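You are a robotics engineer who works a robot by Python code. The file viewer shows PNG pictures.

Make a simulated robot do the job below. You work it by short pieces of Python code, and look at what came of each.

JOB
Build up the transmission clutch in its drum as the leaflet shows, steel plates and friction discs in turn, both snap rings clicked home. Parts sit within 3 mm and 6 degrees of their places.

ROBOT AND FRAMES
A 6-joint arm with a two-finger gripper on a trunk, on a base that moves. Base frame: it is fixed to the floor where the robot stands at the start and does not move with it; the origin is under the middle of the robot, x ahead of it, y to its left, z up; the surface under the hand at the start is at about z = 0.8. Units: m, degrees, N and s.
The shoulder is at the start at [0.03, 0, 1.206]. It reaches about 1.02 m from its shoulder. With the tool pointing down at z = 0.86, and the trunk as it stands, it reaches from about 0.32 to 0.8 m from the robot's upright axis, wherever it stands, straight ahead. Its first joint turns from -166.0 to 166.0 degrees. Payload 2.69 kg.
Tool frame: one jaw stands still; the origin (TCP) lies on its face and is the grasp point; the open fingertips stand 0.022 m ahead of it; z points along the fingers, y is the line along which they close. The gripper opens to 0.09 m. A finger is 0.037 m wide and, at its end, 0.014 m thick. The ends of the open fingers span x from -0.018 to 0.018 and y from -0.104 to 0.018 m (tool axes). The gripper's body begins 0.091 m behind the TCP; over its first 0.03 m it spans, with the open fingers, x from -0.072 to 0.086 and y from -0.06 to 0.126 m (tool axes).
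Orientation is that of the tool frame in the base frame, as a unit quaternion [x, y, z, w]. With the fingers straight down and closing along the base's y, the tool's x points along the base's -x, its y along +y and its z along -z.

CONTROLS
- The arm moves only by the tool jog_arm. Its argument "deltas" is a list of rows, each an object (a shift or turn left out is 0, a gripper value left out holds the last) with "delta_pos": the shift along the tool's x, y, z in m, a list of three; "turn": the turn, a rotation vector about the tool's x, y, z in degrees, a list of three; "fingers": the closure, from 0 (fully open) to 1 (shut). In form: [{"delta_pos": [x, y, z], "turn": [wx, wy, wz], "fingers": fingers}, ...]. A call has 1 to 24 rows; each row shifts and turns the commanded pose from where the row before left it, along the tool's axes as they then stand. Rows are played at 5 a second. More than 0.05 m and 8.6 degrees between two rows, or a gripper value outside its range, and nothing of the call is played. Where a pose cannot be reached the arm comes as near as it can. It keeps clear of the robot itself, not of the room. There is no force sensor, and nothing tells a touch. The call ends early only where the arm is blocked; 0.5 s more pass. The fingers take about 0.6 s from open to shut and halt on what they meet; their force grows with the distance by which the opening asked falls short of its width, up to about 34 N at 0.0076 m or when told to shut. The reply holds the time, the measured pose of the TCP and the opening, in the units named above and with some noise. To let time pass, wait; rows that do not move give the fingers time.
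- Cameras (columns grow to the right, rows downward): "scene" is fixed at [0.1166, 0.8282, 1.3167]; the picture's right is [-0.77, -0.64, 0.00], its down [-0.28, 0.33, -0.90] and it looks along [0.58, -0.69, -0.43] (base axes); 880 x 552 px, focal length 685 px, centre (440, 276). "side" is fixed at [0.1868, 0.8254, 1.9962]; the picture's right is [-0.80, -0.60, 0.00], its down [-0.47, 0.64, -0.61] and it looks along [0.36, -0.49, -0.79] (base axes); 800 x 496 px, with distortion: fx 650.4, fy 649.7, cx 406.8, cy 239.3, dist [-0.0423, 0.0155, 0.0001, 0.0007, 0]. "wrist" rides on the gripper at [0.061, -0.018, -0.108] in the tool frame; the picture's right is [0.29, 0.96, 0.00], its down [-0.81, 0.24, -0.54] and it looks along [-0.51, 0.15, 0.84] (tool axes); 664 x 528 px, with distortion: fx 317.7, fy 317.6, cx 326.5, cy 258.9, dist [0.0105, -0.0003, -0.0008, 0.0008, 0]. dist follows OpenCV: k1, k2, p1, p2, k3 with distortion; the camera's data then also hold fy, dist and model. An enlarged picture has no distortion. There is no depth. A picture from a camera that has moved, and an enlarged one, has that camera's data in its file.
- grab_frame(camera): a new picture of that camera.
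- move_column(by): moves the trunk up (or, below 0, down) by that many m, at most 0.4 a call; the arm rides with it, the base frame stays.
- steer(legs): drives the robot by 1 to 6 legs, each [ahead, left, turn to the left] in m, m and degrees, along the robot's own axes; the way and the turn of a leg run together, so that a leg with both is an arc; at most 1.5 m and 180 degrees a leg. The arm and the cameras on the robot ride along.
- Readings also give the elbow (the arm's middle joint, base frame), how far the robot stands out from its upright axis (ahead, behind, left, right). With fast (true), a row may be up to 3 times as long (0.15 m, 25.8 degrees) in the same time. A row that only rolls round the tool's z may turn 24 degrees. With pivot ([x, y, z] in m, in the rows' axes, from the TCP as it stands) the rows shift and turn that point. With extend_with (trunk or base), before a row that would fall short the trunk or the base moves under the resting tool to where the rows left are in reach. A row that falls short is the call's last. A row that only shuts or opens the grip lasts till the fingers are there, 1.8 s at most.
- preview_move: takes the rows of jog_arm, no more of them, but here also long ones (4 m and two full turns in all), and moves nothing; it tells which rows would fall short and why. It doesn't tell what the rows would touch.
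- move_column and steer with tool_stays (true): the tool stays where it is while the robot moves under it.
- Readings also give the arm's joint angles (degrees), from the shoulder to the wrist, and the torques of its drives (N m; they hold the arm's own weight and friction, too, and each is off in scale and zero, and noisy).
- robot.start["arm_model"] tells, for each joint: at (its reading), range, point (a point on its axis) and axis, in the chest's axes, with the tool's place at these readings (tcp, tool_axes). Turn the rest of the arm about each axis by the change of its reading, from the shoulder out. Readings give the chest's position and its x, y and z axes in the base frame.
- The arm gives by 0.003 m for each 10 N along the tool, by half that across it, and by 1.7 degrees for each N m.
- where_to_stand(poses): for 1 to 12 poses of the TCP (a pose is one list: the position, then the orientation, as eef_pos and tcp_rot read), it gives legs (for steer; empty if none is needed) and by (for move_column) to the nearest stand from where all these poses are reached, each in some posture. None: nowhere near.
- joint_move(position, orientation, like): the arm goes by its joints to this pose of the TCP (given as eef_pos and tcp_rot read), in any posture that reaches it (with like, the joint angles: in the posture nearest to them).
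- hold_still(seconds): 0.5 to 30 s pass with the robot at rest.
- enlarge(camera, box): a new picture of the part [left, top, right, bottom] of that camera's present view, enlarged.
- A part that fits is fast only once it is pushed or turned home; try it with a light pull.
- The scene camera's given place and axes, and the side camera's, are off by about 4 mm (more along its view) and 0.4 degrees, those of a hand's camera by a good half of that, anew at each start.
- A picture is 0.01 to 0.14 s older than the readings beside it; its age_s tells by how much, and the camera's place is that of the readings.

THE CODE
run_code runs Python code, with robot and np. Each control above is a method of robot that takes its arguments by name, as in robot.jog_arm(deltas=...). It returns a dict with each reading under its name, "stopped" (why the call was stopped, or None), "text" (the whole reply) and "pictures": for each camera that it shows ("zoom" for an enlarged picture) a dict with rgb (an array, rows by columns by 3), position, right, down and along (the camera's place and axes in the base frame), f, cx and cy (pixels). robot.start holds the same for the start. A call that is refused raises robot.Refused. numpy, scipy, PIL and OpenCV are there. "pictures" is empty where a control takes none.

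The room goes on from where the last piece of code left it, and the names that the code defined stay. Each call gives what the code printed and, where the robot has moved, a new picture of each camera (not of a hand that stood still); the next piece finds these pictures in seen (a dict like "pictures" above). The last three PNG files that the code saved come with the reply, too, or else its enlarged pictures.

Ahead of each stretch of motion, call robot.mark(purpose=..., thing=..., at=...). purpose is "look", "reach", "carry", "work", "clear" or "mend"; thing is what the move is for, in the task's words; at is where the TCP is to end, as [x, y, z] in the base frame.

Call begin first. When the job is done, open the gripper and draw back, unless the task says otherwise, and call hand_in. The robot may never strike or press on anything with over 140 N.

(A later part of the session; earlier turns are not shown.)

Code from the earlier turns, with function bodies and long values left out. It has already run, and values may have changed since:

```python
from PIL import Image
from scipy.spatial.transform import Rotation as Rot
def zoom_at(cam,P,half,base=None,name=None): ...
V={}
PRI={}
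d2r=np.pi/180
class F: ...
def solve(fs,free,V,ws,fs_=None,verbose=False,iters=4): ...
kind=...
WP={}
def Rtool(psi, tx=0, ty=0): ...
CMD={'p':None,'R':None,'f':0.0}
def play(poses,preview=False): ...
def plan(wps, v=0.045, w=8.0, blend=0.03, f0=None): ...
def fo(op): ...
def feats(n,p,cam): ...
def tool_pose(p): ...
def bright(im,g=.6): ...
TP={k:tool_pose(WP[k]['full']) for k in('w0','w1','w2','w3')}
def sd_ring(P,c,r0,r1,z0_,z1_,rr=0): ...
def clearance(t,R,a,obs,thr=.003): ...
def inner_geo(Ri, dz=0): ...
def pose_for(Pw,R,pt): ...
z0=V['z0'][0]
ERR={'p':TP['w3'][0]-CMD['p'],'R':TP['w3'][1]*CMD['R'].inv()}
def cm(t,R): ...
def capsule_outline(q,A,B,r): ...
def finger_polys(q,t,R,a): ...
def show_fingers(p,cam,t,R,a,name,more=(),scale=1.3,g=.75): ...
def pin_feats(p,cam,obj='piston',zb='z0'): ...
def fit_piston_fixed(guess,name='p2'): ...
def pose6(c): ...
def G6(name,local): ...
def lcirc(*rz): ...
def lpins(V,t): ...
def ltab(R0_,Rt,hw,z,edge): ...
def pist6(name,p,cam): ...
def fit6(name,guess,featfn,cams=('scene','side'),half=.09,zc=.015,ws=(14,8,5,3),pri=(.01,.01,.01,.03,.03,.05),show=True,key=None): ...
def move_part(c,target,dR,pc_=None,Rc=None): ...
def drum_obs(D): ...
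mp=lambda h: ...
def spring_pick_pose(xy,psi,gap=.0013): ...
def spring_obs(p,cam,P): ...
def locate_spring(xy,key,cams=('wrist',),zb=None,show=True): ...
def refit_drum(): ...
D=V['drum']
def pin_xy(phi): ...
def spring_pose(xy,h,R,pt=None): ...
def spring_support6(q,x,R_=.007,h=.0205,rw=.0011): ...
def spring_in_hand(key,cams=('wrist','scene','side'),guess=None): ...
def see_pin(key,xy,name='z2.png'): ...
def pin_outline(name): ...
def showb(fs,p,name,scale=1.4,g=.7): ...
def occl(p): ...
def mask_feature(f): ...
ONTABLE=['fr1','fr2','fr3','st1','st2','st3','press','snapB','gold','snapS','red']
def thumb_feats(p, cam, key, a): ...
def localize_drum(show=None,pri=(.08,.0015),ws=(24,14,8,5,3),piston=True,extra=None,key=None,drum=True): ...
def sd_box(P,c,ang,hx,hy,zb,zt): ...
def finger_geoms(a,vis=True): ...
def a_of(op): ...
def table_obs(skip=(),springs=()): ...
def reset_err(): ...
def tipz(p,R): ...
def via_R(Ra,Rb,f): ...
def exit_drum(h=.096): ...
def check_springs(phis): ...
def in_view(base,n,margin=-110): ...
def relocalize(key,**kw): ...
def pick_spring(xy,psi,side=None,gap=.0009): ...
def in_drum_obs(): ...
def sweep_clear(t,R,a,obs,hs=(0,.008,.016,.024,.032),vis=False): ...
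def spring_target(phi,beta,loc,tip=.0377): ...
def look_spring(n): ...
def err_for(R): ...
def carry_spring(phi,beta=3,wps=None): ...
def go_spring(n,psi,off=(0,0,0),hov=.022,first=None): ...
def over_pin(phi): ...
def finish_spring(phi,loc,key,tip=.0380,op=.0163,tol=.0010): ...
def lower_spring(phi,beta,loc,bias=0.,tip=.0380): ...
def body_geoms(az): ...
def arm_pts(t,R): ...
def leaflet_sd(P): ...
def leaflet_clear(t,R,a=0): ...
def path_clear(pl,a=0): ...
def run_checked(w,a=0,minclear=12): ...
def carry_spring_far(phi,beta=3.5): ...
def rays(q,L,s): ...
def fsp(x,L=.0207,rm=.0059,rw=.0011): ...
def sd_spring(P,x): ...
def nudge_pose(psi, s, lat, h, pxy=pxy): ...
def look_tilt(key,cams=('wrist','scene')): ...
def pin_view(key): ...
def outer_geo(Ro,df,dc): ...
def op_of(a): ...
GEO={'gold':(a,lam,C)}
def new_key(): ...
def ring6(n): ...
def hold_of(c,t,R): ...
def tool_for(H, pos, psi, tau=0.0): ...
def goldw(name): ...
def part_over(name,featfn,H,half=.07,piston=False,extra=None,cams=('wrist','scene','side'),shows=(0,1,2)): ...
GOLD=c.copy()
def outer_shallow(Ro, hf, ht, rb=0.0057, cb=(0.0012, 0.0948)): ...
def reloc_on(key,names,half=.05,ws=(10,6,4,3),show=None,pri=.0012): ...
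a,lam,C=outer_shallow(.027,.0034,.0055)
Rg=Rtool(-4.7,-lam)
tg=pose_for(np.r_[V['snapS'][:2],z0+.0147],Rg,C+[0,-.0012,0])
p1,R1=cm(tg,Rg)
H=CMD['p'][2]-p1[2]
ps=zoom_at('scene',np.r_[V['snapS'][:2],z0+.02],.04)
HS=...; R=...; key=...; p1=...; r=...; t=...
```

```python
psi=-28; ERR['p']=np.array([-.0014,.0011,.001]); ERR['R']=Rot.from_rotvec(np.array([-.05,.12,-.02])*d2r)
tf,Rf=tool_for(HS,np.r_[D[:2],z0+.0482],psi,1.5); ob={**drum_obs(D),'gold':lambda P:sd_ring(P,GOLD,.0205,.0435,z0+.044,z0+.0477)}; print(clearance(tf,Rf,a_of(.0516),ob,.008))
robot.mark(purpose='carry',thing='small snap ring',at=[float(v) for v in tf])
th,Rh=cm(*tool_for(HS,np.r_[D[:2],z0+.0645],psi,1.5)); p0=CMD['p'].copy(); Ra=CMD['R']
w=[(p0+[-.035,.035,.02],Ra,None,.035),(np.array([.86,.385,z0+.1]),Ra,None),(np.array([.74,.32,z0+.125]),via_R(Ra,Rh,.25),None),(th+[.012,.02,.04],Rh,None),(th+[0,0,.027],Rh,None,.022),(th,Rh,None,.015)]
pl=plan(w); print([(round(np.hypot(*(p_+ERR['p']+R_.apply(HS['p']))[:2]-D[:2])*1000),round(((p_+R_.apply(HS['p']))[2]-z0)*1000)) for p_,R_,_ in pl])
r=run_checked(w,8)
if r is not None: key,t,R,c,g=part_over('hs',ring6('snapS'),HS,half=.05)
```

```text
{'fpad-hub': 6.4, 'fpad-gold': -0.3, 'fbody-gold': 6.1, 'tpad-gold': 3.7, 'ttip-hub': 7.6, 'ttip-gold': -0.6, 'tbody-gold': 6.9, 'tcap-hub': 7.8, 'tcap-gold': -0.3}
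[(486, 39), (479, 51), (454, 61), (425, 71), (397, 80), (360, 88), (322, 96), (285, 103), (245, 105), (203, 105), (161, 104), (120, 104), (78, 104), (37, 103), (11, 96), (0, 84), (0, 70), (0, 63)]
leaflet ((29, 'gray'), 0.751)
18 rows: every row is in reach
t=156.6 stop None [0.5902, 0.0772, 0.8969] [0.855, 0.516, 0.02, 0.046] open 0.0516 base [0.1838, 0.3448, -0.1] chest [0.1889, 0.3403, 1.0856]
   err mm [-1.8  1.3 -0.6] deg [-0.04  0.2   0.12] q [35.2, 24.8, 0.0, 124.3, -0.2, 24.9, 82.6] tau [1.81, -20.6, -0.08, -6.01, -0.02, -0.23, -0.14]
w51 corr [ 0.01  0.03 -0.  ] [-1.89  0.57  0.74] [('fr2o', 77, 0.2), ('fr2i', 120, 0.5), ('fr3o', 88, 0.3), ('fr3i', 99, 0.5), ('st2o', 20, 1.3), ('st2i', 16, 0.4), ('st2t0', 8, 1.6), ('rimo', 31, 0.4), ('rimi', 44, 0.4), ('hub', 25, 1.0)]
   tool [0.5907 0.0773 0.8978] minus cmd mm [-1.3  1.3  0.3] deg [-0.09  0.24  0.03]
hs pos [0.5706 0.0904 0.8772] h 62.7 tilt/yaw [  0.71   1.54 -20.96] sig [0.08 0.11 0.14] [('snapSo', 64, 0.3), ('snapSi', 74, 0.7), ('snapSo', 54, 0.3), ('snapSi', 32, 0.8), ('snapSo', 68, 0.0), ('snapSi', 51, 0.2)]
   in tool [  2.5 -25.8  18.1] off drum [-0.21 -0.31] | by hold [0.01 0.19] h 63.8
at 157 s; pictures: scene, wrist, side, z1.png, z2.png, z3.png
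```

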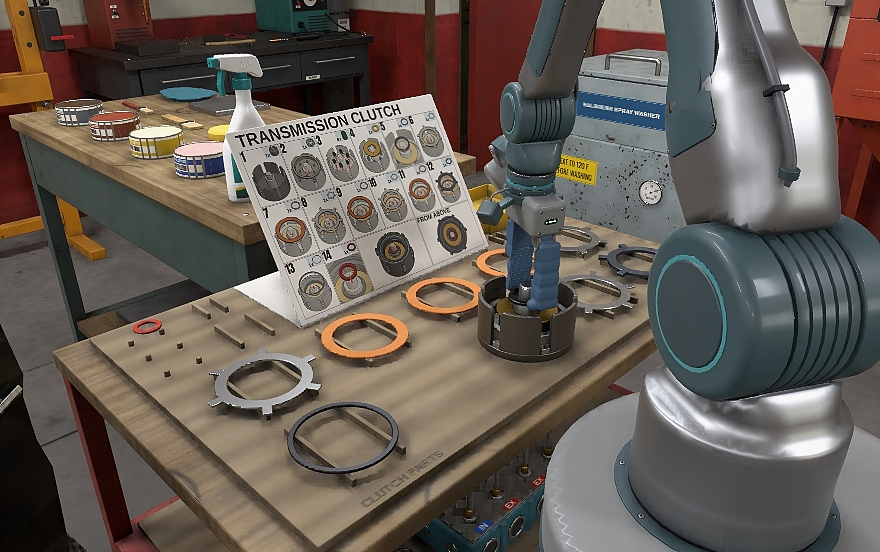

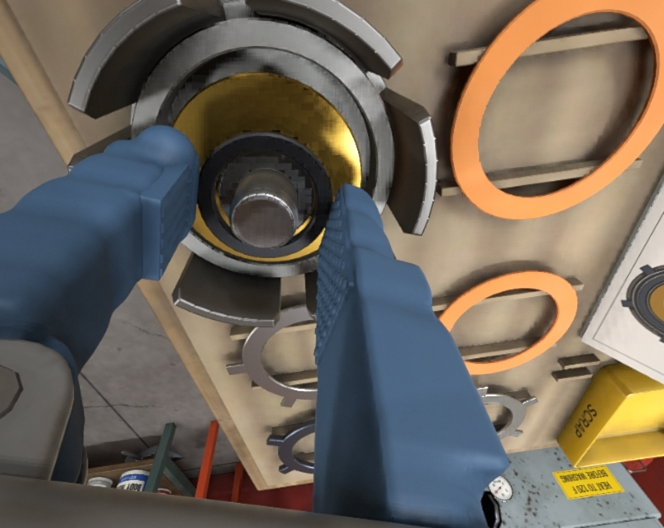

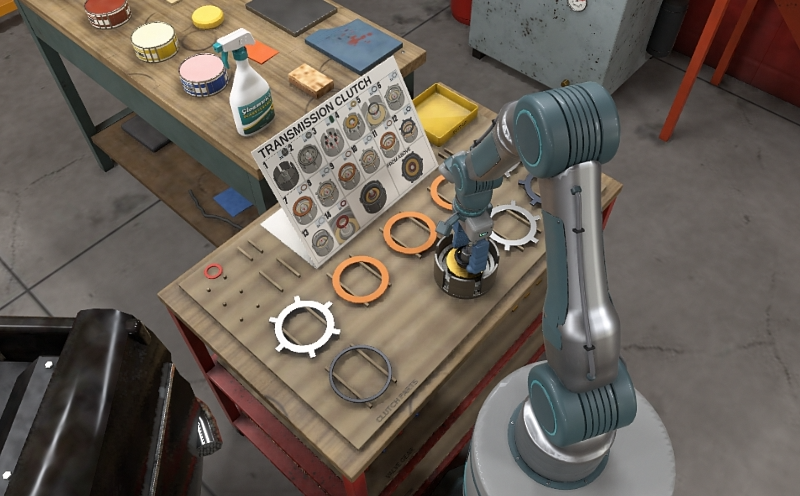

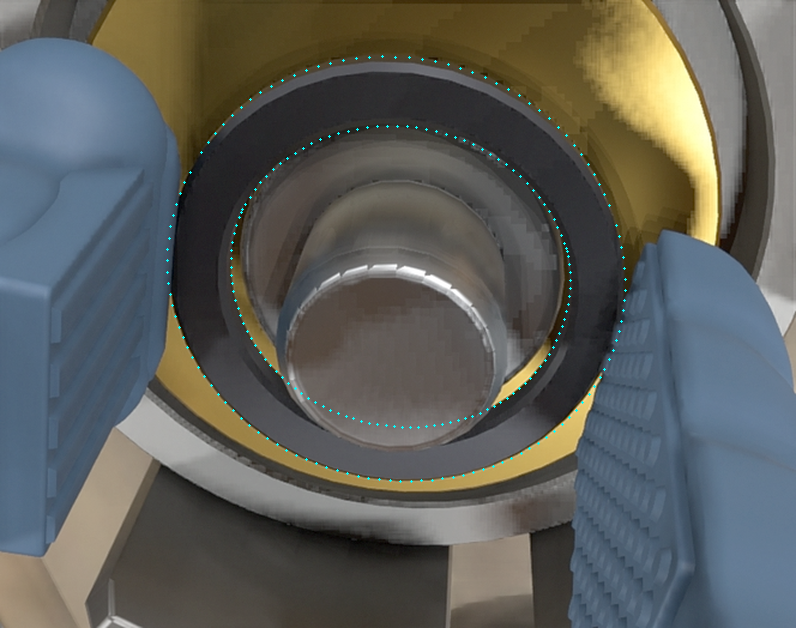

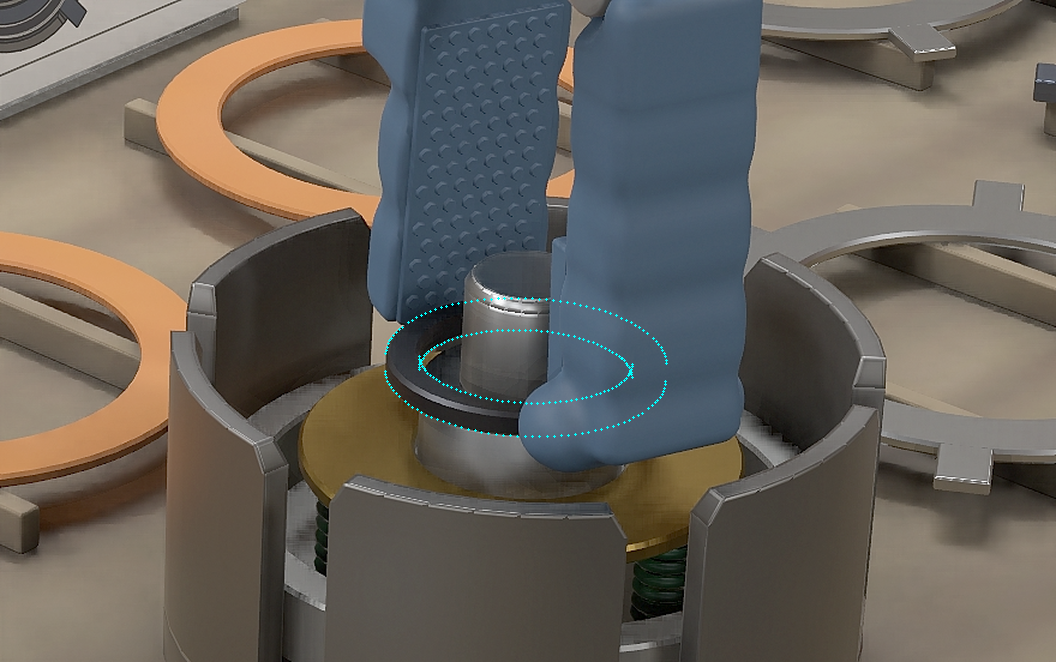

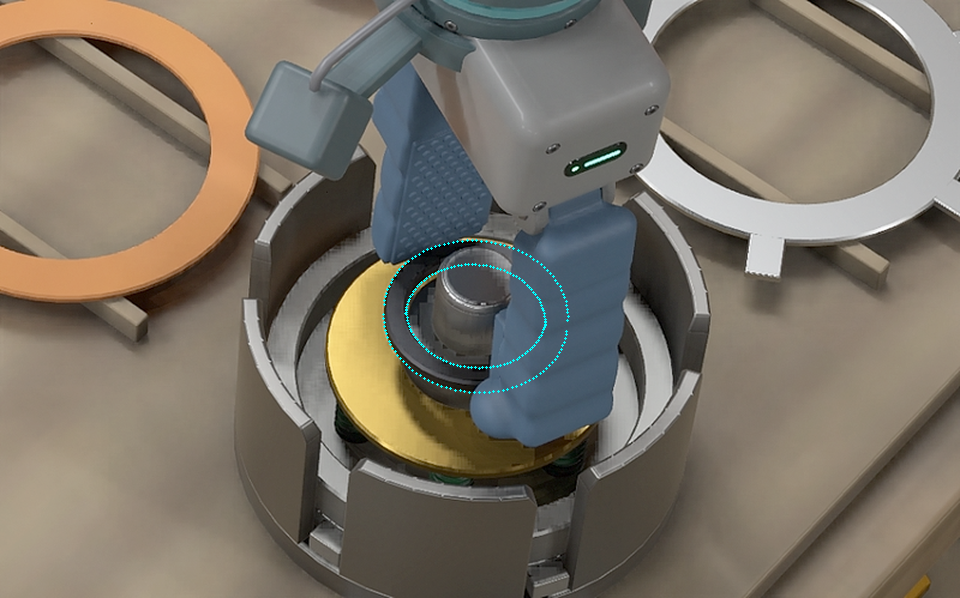

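```python
HS=hold_of(c,t,R); p0=CMD['p'].copy(); d_=np.array([.0001,.0001,0])
r=play([(p0+d_+[0,0,-z],CMD['R'],None) for z in(.002,.005,.009,.012,.0145,.0155)])
key,t,R,c,g=part_over('hs',ring6('snapS'),HS,half=.05,shows=(0,1)); print(clearance(t,R,a_of(.0516),ob,.004))
```

```text
t=158.1 stop None [0.5904, 0.0777, 0.8835] [0.855, 0.516, 0.02, 0.046] open 0.0516 base [0.1838, 0.3449, -0.1] chest [0.1887, 0.3406, 1.0857]
   err mm [-1.7  1.7  1.5] deg [-0.04  0.2   0.12] q [35.3, 26.6, 0.0, 124.5, 0.0, 23.0, 82.4] tau [3.02, -19.13, -0.18, -4.76, -0.27, -0.11, -0.13]
w52 corr [-0.01  0.    0.04] [-0.93 -0.44 -0.33] [('fr2o', 71, 0.3), ('fr2i', 100, 0.4), ('fr3o', 87, 0.5), ('fr3i', 100, 0.5), ('st2o', 14, 1.2), ('st2i', 8, 0.2), ('st2t0', 8, 2.3), ('rimo', 27, 0.5), ('rimi', 44, 0.4), ('hub', 19, 2.4)]
   tool [0.5904 0.0776 0.8836] minus cmd mm [-1.7  1.5  1.6] deg [-0.05  0.19  0.01]
hs pos [0.5705 0.0908 0.8632] h 48.7 tilt/yaw [  1.11   1.86 -20.97] sig [0.09 0.2  0.24] [('snapSo', 40, 0.5), ('snapSi', 58, 1.2), ('snapSo', 30, 0.5), ('snapSi', 28, 0.4), ('snapSo', 46, 0.4), ('snapSi', 46, 1.0)]
   in tool [  2.7 -25.7  17.9] off drum [-0.28  0.13] | by hold [-0.43  0.01] h 48.5
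{'fpad-gold': 1.1, 'ttip-gold': 0.8, 'tcap-gold': 1.1}
at 158 s; pictures: scene, wrist, side, z1.png, z2.png
```

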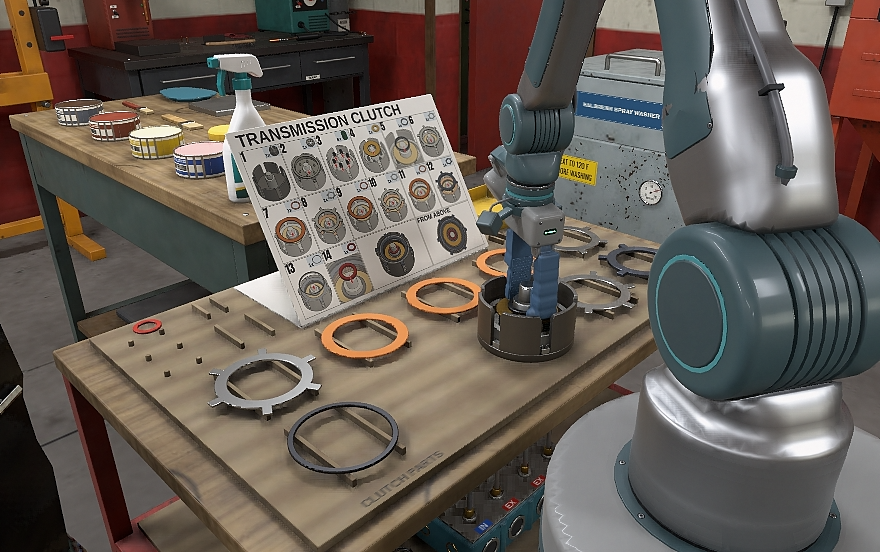

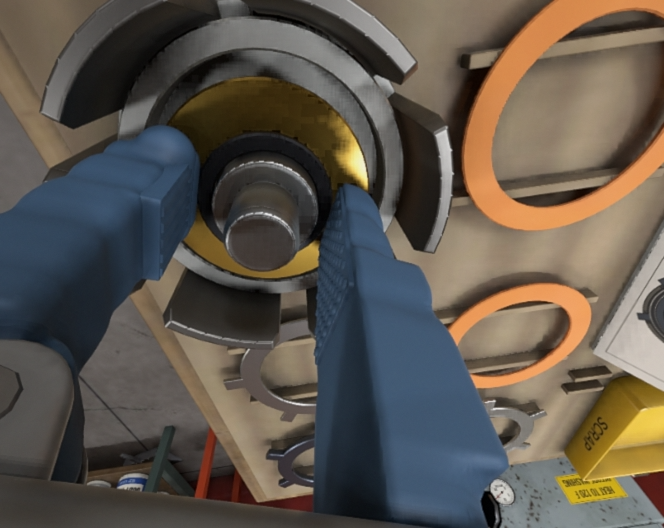

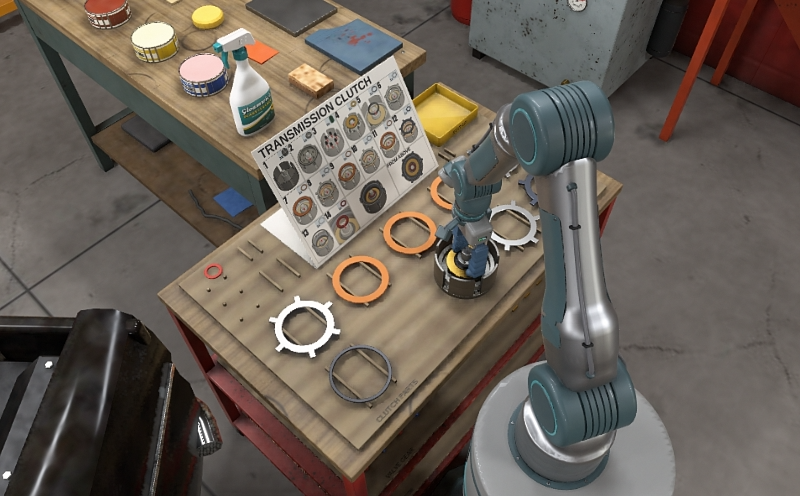

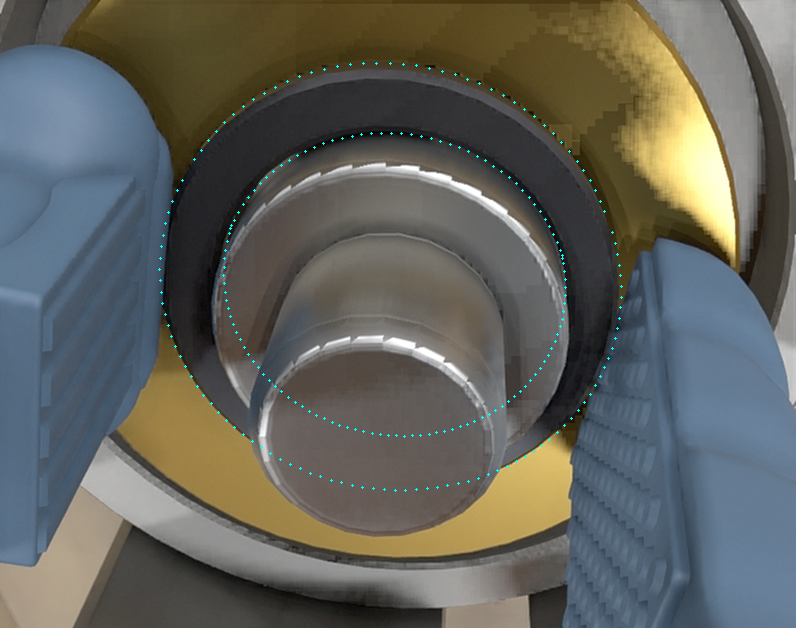

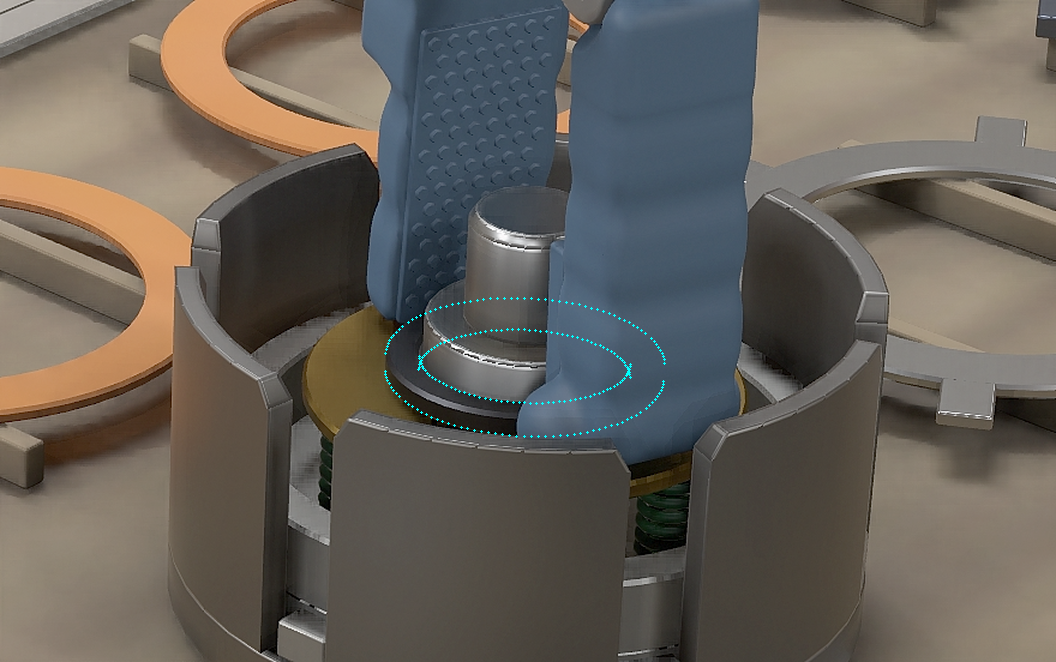

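```python
PC=CMD['p'].copy(); robot.mark(purpose='work',thing='small snap ring',at=[float(v) for v in t-[0,0,.001]])
r=play([(PC+[0,0,-z],CMD['R'],None) for z in(.002,.004,.0055,.0065,.0065)])
key,t,R,c,g=part_over('hs',ring6('snapS'),HS,half=.05,shows=(0,1)); print(clearance(t,R,a_of(r['opening']),ob,.004))
c2,fs,pics=fit6('hg',GOLD,ring6('gold'),cams=('wrist','scene','side'),half=.07,zc=0,key=key,show=False,ws=(8,5,3))
```

```text
t=159.1 stop None [0.5908, 0.0774, 0.8836] [0.856, 0.515, 0.018, 0.041] open 0.051 base [0.1838, 0.3449, -0.0] chest [0.1873, 0.3425, 1.086]
   err mm [-1.3  1.4  8.1] deg [ 0.34  0.69 -0.04] q [35.3, 27.1, 0.0, 123.8, -0.1, 24.1, 82.6] tau [2.84, -11.18, -0.08, -0.91, -0.24, -0.33, -0.16]
w53 corr [-0.    0.06 -0.03] [-0.03  1.11 -0.42] [('fr2o', 71, 0.3), ('fr2i', 97, 0.5), ('fr3o', 87, 0.3), ('fr3i', 100, 0.6), ('st2o', 22, 1.7), ('st2i', 25, 2.6), ('st2t0', 8, 0.6), ('rimo', 26, 0.4), ('rimi', 43, 0.4), ('hub', 11, 1.7)]
   tool [0.5907 0.0769 0.884 ] minus cmd mm [-1.4  0.9  8.5] deg [0.36 0.86 0.11]
hs pos [0.5705 0.09   0.8625] h 48.0 tilt/yaw [  0.76   1.6  -20.88] sig [0.11 0.13 0.22] [('snapSo', 38, 0.4), ('snapSi', 57, 0.8), ('snapSo', 35, 1.1), ('snapSi', 22, 0.3), ('snapSo', 47, 0.8), ('snapSi', 48, 1.1)]
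   in tool [  2.4 -25.6  19.4] off drum [-0.25 -0.73] | by hold [-0.44 -0.49] h 49.2
{'fpad-gold': 1.4, 'ttip-gold': 2.0, 'tcap-gold': 2.3}
hg pos [0.5699 0.0907 0.8585] h 44.0 tilt/yaw [-0.25  0.09 -0.02] sig [0.14 0.11 0.19] [('goldo', 75, 0.3), ('goldi', 18, 1.4), ('goldo', 43, 0.8), ('goldi', 15, 1.2), ('goldo', 67, 0.5), ('goldi', 10, 1.7)]
at 159 s; pictures: scene, wrist, side, z1.png, z2.png
```

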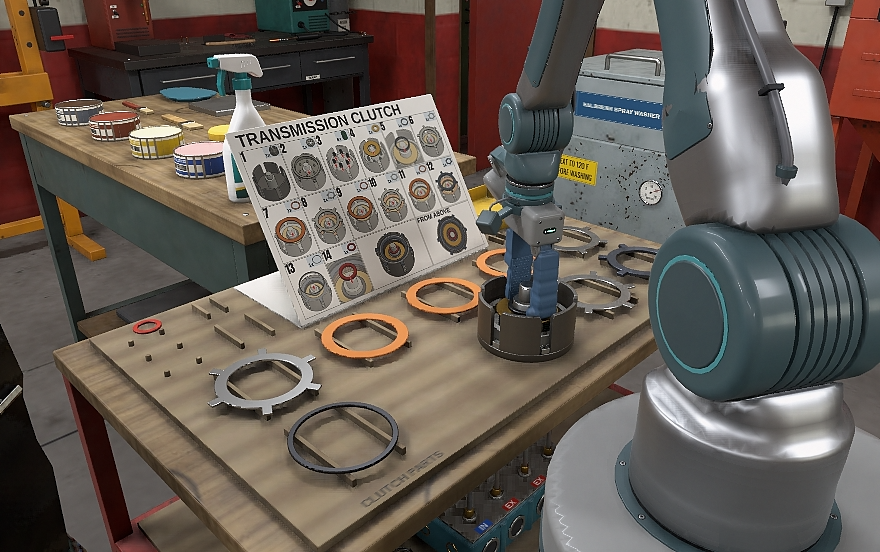

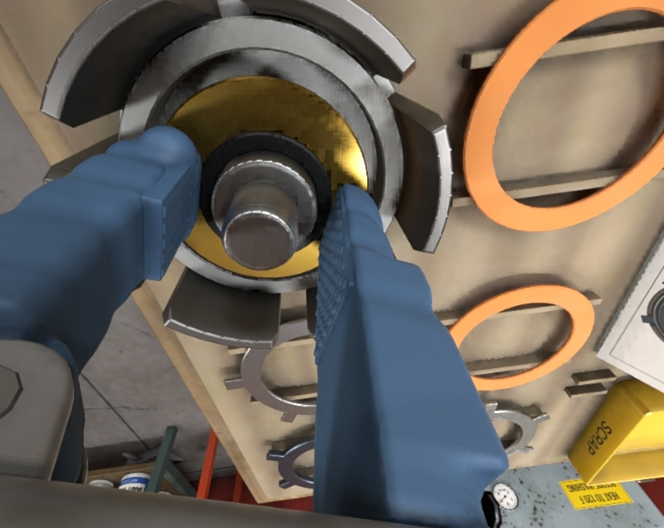

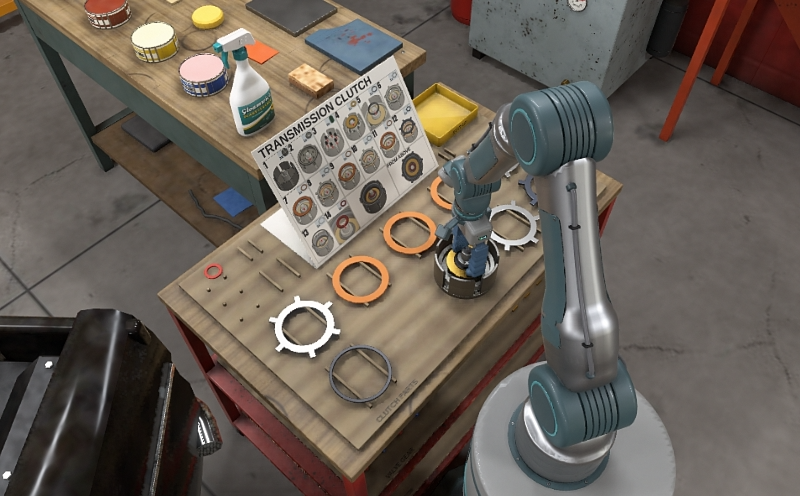

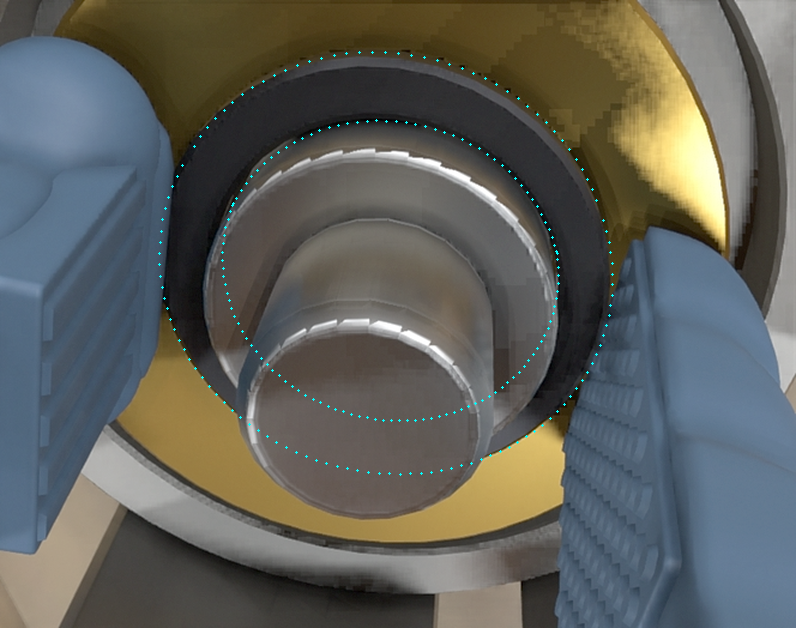

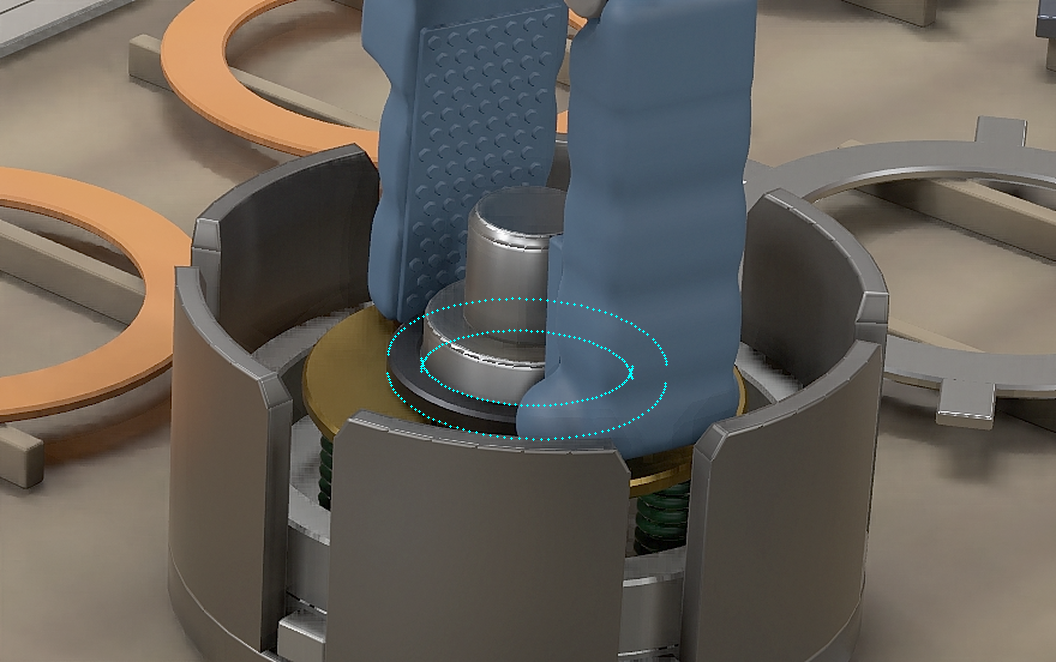

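```python
robot.mark(purpose='work',thing='small snap ring',at=[float(v) for v in t+[0,0,.002]])
r=play([(PC+[0,0,z],CMD['R'],None) for z in(-.003,.0005,.003,.0042,.0042)])
key,t,R,c,g=part_over('hs',ring6('snapS'),HS,half=.05,shows=(0,1))
```

```text
t=160.2 stop None [0.5886, 0.077, 0.8881] [0.856, 0.516, 0.017, 0.042] open 0.0436 base [0.1838, 0.3449, -0.1] chest [0.1876, 0.3411, 1.0854]
   err mm [-3.5  1.   1.9] deg [0.18 0.74 0.05] q [35.1, 26.2, 0.0, 124.2, -0.3, 24.4, 82.8] tau [1.07, -19.65, -0.13, -6.32, 0.12, -1.27, -0.09]
w54 corr [-0.02 -0.02  0.01] [-0.22  0.21 -0.23] [('fr2o', 72, 0.3), ('fr2i', 101, 0.4), ('fr3o', 88, 0.4), ('fr3i', 102, 0.5), ('st2o', 19, 2.2), ('st2i', 19, 2.8), ('st2t0', 8, 1.8), ('rimo', 27, 0.4), ('rimi', 45, 0.4), ('hub', 21, 2.3)]
   tool [0.5893 0.0785 0.8878] minus cmd mm [-2.8  2.5  1.6] deg [0.22 0.86 0.03]
hs pos [0.569  0.0929 0.8688] h 54.3 tilt/yaw [  1.06   1.78 -20.96] sig [0.17 0.28 0.38] [('snapSo', 19, 1.2), ('snapSi', 22, 1.1), ('snapSo', 28, 0.6), ('snapSi', 19, 0.6), ('snapSo', 37, 1.3), ('snapSi', 33, 0.6)]
   in tool [  3.5 -26.2  16.7] off drum [-1.79  2.17] | by hold [-1.81  1.08] h 53.0
at 160 s; pictures: scene, wrist, side, z1.png, z2.png
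```

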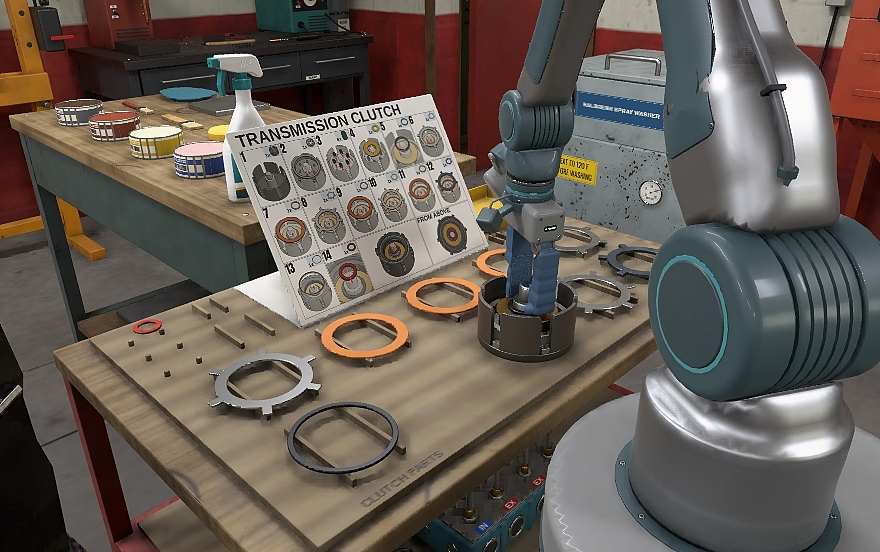

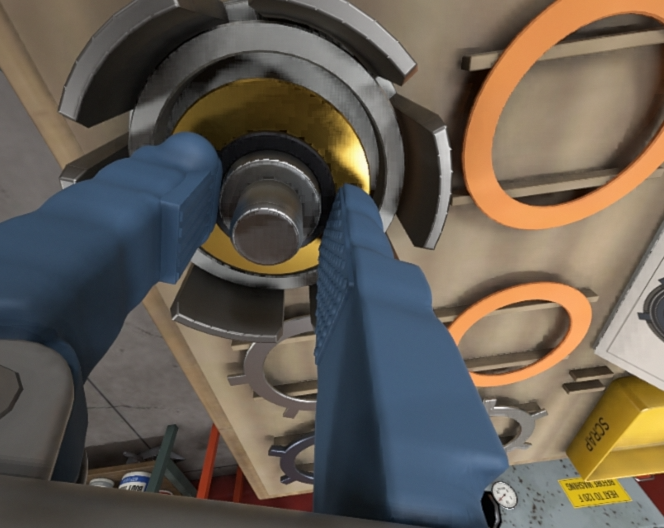

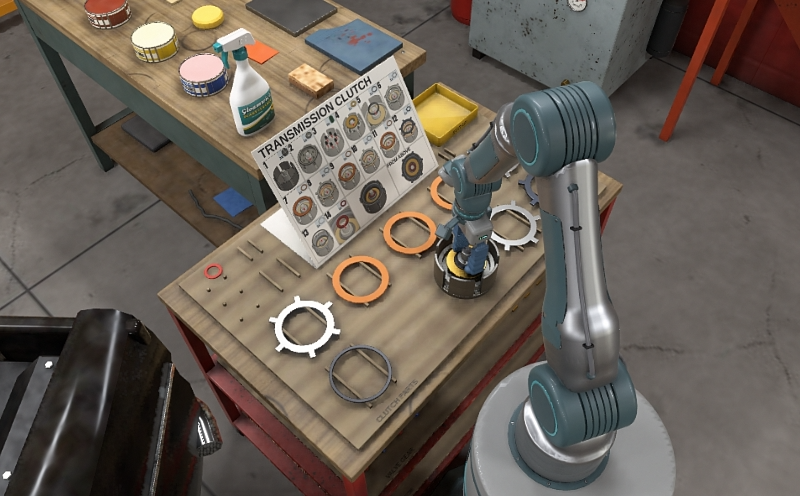

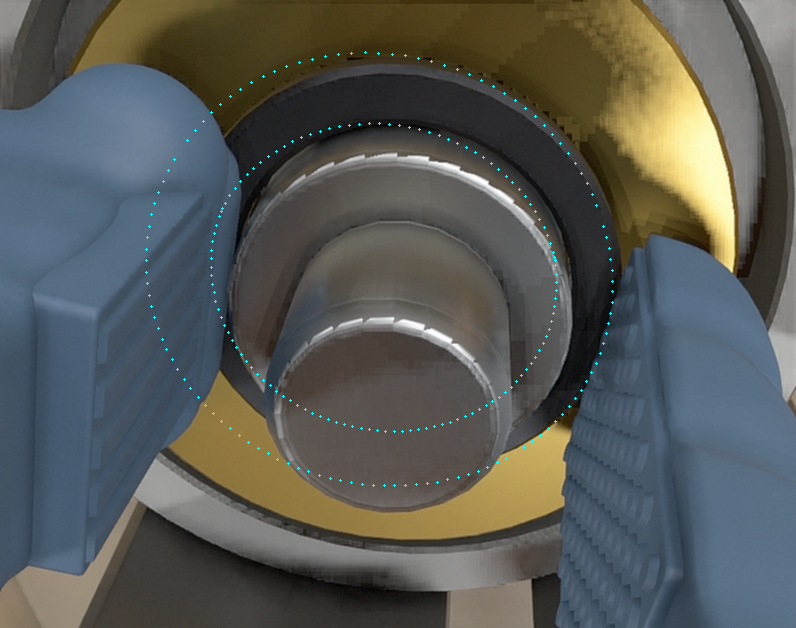

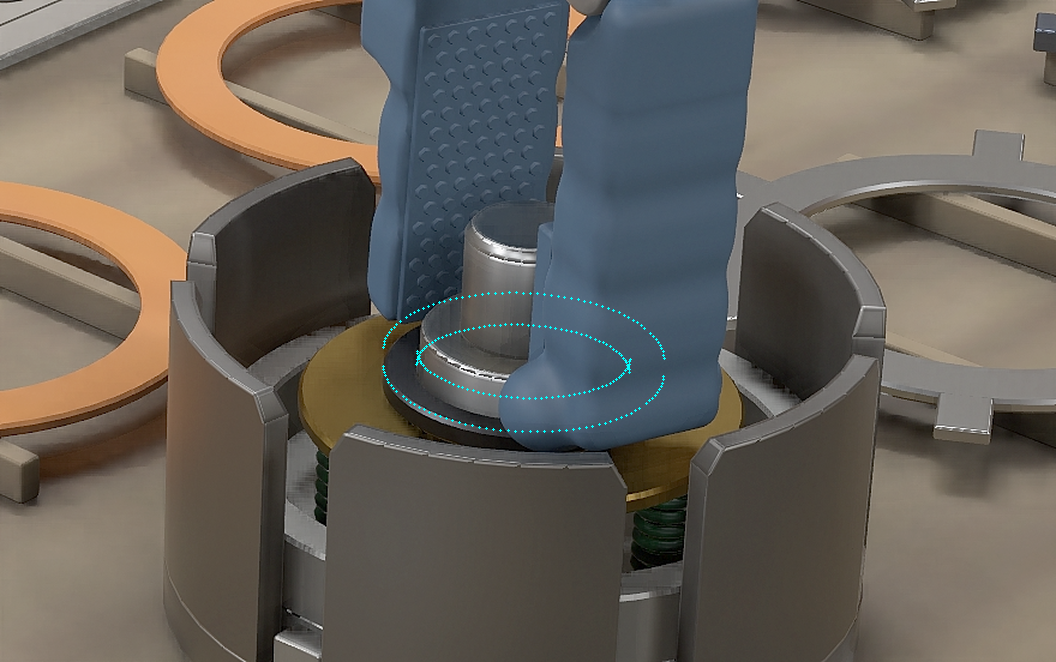

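```python
ex=Rtool(psi).apply([1,0,0])
for tl in(0,5):
    rv=-ex*tl*d2r
    c,fs,pics=fit6('hs',np.r_[D[:2],z0+.048+tl*.00047,rv[:2],0],ring6('snapS'),cams=('wrist','scene','side'),half=.04,zc=0,key=key,show=False,ws=(8,6,4,3),pri=(.002,.002,.004,.1,.1,.05))
showb(fs,pics[0],'z1.png',1.2)
im=Image.fromarray(bright(pics[1]['rgb'],.55)).crop((250,180,600,420)).resize((1050,720),Image.LANCZOS); im.save('z2.png'); showb(fs,pics[1],'z3.png',1.2)
```

```text
hs pos [0.5706 0.0907 0.8628] h 48.3 tilt/yaw [ 0.97 -0.04 -0.  ] sig [0.09 0.13 0.21] [('snapSo', 21, 0.4), ('snapSi', 51, 1.0), ('snapSo', 48, 0.8), ('snapSi', 36, 0.5), ('snapSo', 49, 0.5), ('snapSi', 41, 1.0)]
hs pos [0.571  0.0905 0.8643] h 49.8 tilt/yaw [-2.08 -4.83  0.  ] sig [0.1  0.13 0.26] [('snapSo', 19, 1.3), ('snapSi', 42, 0.8), ('snapSo', 25, 1.0), ('snapSi', 36, 0.8), ('snapSo', 43, 0.8), ('snapSi', 42, 0.6)]
at 160 s; pictures: z1.png, z2.png, z3.png
```

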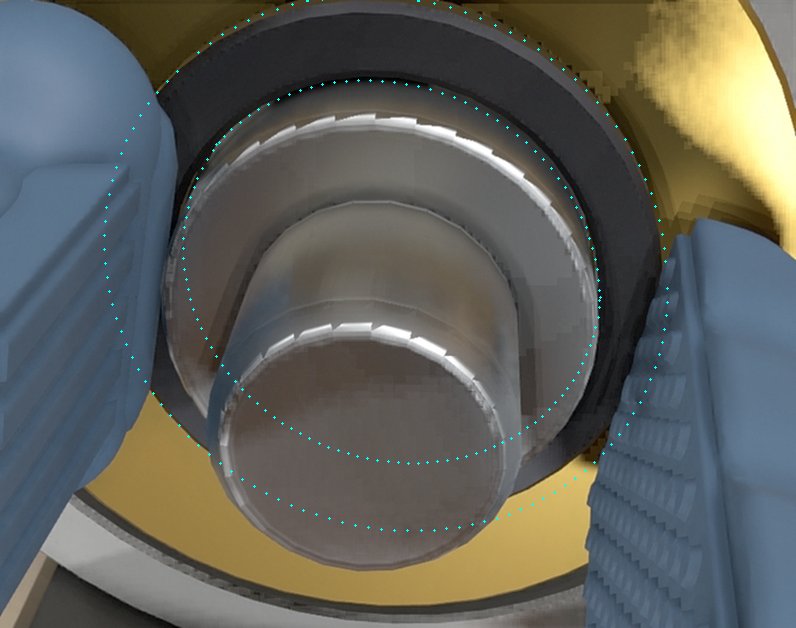

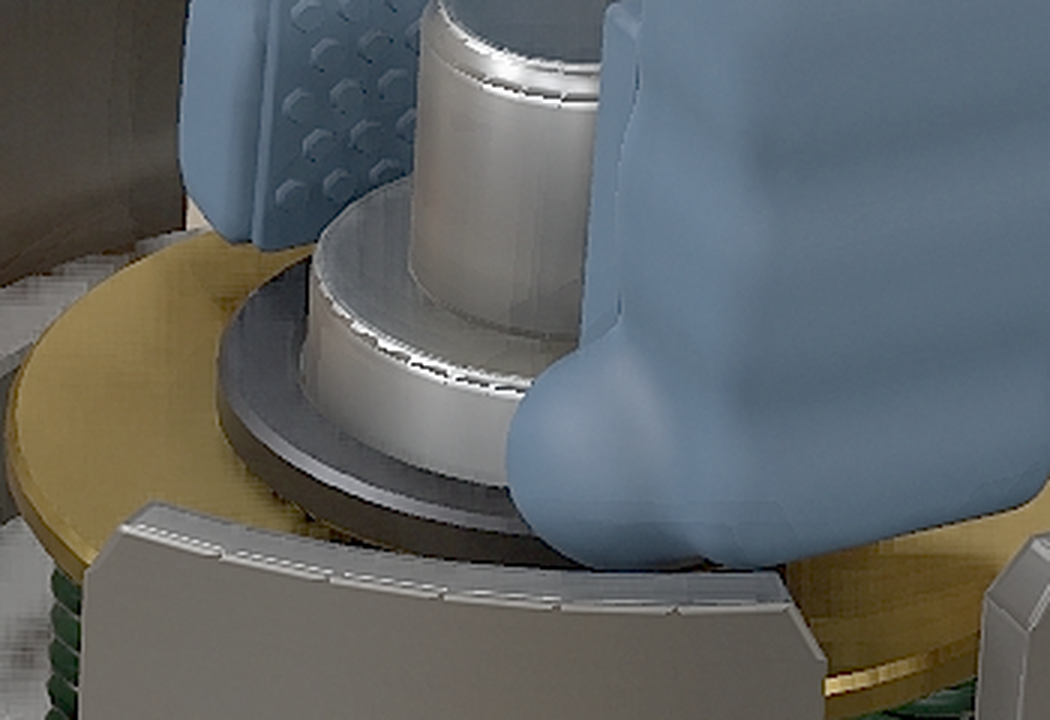

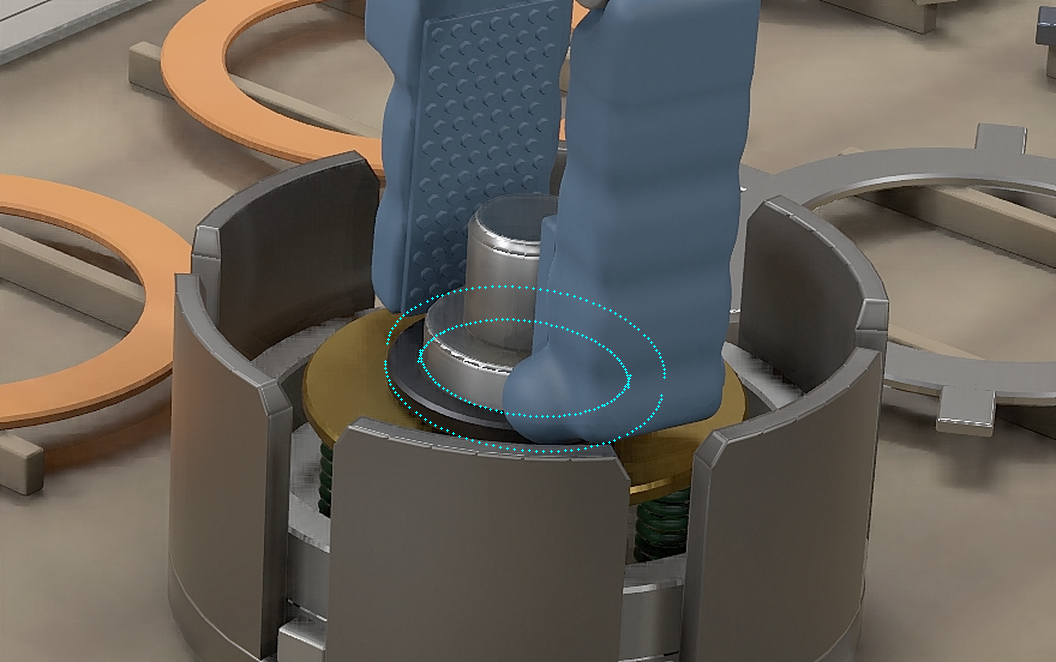

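```python
ey=Rtool(psi).apply([0,1,0]); Rc=CMD['R']; pg=PC+.0013*ey
robot.mark(purpose='work',thing='small snap ring',at=[float(v) for v in PC])
r=play([(pg+[0,0,.0048],Rc,fo(.058)),(pg+[0,0,.002],Rc,None),(pg+[0,0,-.0003],Rc,None),(PC+.0004*ey+[0,0,-.0003],Rc,fo(.054)),(PC+[0,0,-.0003],Rc,fo(.046))])
key,t,R=localize_drum(piston=False); print(clearance(t,R,a_of(r['opening']),ob,.004)); tau0=np.array(r['joint torques']); zb=t[2]
if r['opening']>.0505:
    r=play([(PC+[0,0,z],Rc,None) for z in(.0012,.0028,.0028)])
    key,t,R=localize_drum(piston=False); print('rise mm',(t[2]-zb)*1000,'dtau',np.array(r['joint torques'])-tau0)
    c,fs,pics=fit6('hs',np.r_[D[:2],z0+.049,0,0,0],ring6('snapS'),cams=('wrist','scene','side'),half=.04,zc=0,key=key,show=False,ws=(10,6,4,3),pri=(.002,.002,.004,.1,.1,.05))
    showb(fs,pics[0],'z1.png',1.2); Image.fromarray(bright(pics[1]['rgb'],.55)).crop((250,180,600,420)).resize((1050,720),Image.LANCZOS).save('z2.png')
```

```text
t=162.1 stop None [0.5899, 0.0763, 0.8843] [0.858, 0.512, 0.02, 0.046] open 0.0515 base [0.1839, 0.3448, -0.0] chest [0.1886, 0.3405, 1.0851]
   err mm [-2.2  0.3  2.6] deg [-0.01  0.19 -0.45] q [35.3, 26.7, 0.0, 124.5, 0.1, 23.0, 82.8] tau [2.76, -19.2, -0.03, -3.62, -0.21, 0.15, -0.15]
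w55 corr [ 0.   -0.01  0.01] [-0.7   0.03  0.42] [('fr2o', 70, 0.3), ('fr2i', 99, 0.4), ('fr3o', 88, 0.3), ('fr3i', 102, 0.5), ('st2o', 15, 1.2), ('st2i', 7, 0.1), ('st2t0', 8, 2.2), ('rimo', 25, 0.4), ('rimi', 44, 0.3), ('hub', 17, 2.3)]
   tool [0.5906 0.0772 0.8833] minus cmd mm [-1.5  1.1  1.6] deg [ 0.07  0.2  -0.44]
{'fpad-gold': 0.8, 'ttip-gold': 0.6, 'tcap-gold': 1.0}
t=163.5 stop None [0.5907, 0.0759, 0.8846] [0.857, 0.512, 0.018, 0.045] open 0.0493 base [0.1838, 0.3449, -0.1] chest [0.1884, 0.3404, 1.085]
   err mm [-1.4 -0.1 -0.2] deg [-0.04  0.44 -0.4 ] q [35.2, 26.3, 0.0, 124.4, -0.4, 23.5, 83.3] tau [1.59, -18.93, 0.05, -5.09, -0.2, -0.18, -0.02]
w56 corr [-0.    0.03 -0.01] [-1.57  1.1   0.3 ] [('fr2o', 71, 0.3), ('fr2i', 102, 0.4), ('fr3o', 89, 0.3), ('fr3i', 102, 0.4), ('st2o', 22, 1.8), ('st2i', 27, 2.8), ('st2t0', 8, 1.1), ('rimo', 27, 0.4), ('rimi', 43, 0.5), ('hub', 14, 2.6)]
   tool [0.5906 0.0773 0.8863] minus cmd mm [-1.5  1.3  1.5] deg [-0.06  0.41 -0.35]
rise mm 3.006499877117097 dtau [-1.17  0.27  0.08 -1.47  0.01 -0.33  0.13]
hs pos [0.5706 0.0906 0.8629] h 48.4 tilt/yaw [ 0.53 -0.07  0.  ] sig [0.07 0.11 0.19] [('snapSo', 32, 0.4), ('snapSi', 45, 0.2), ('snapSo', 38, 0.5), ('snapSi', 29, 0.2), ('snapSo', 50, 0.2), ('snapSi', 45, 0.8)]
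at 164 s; pictures: scene, wrist, side, z1.png, z2.png
```

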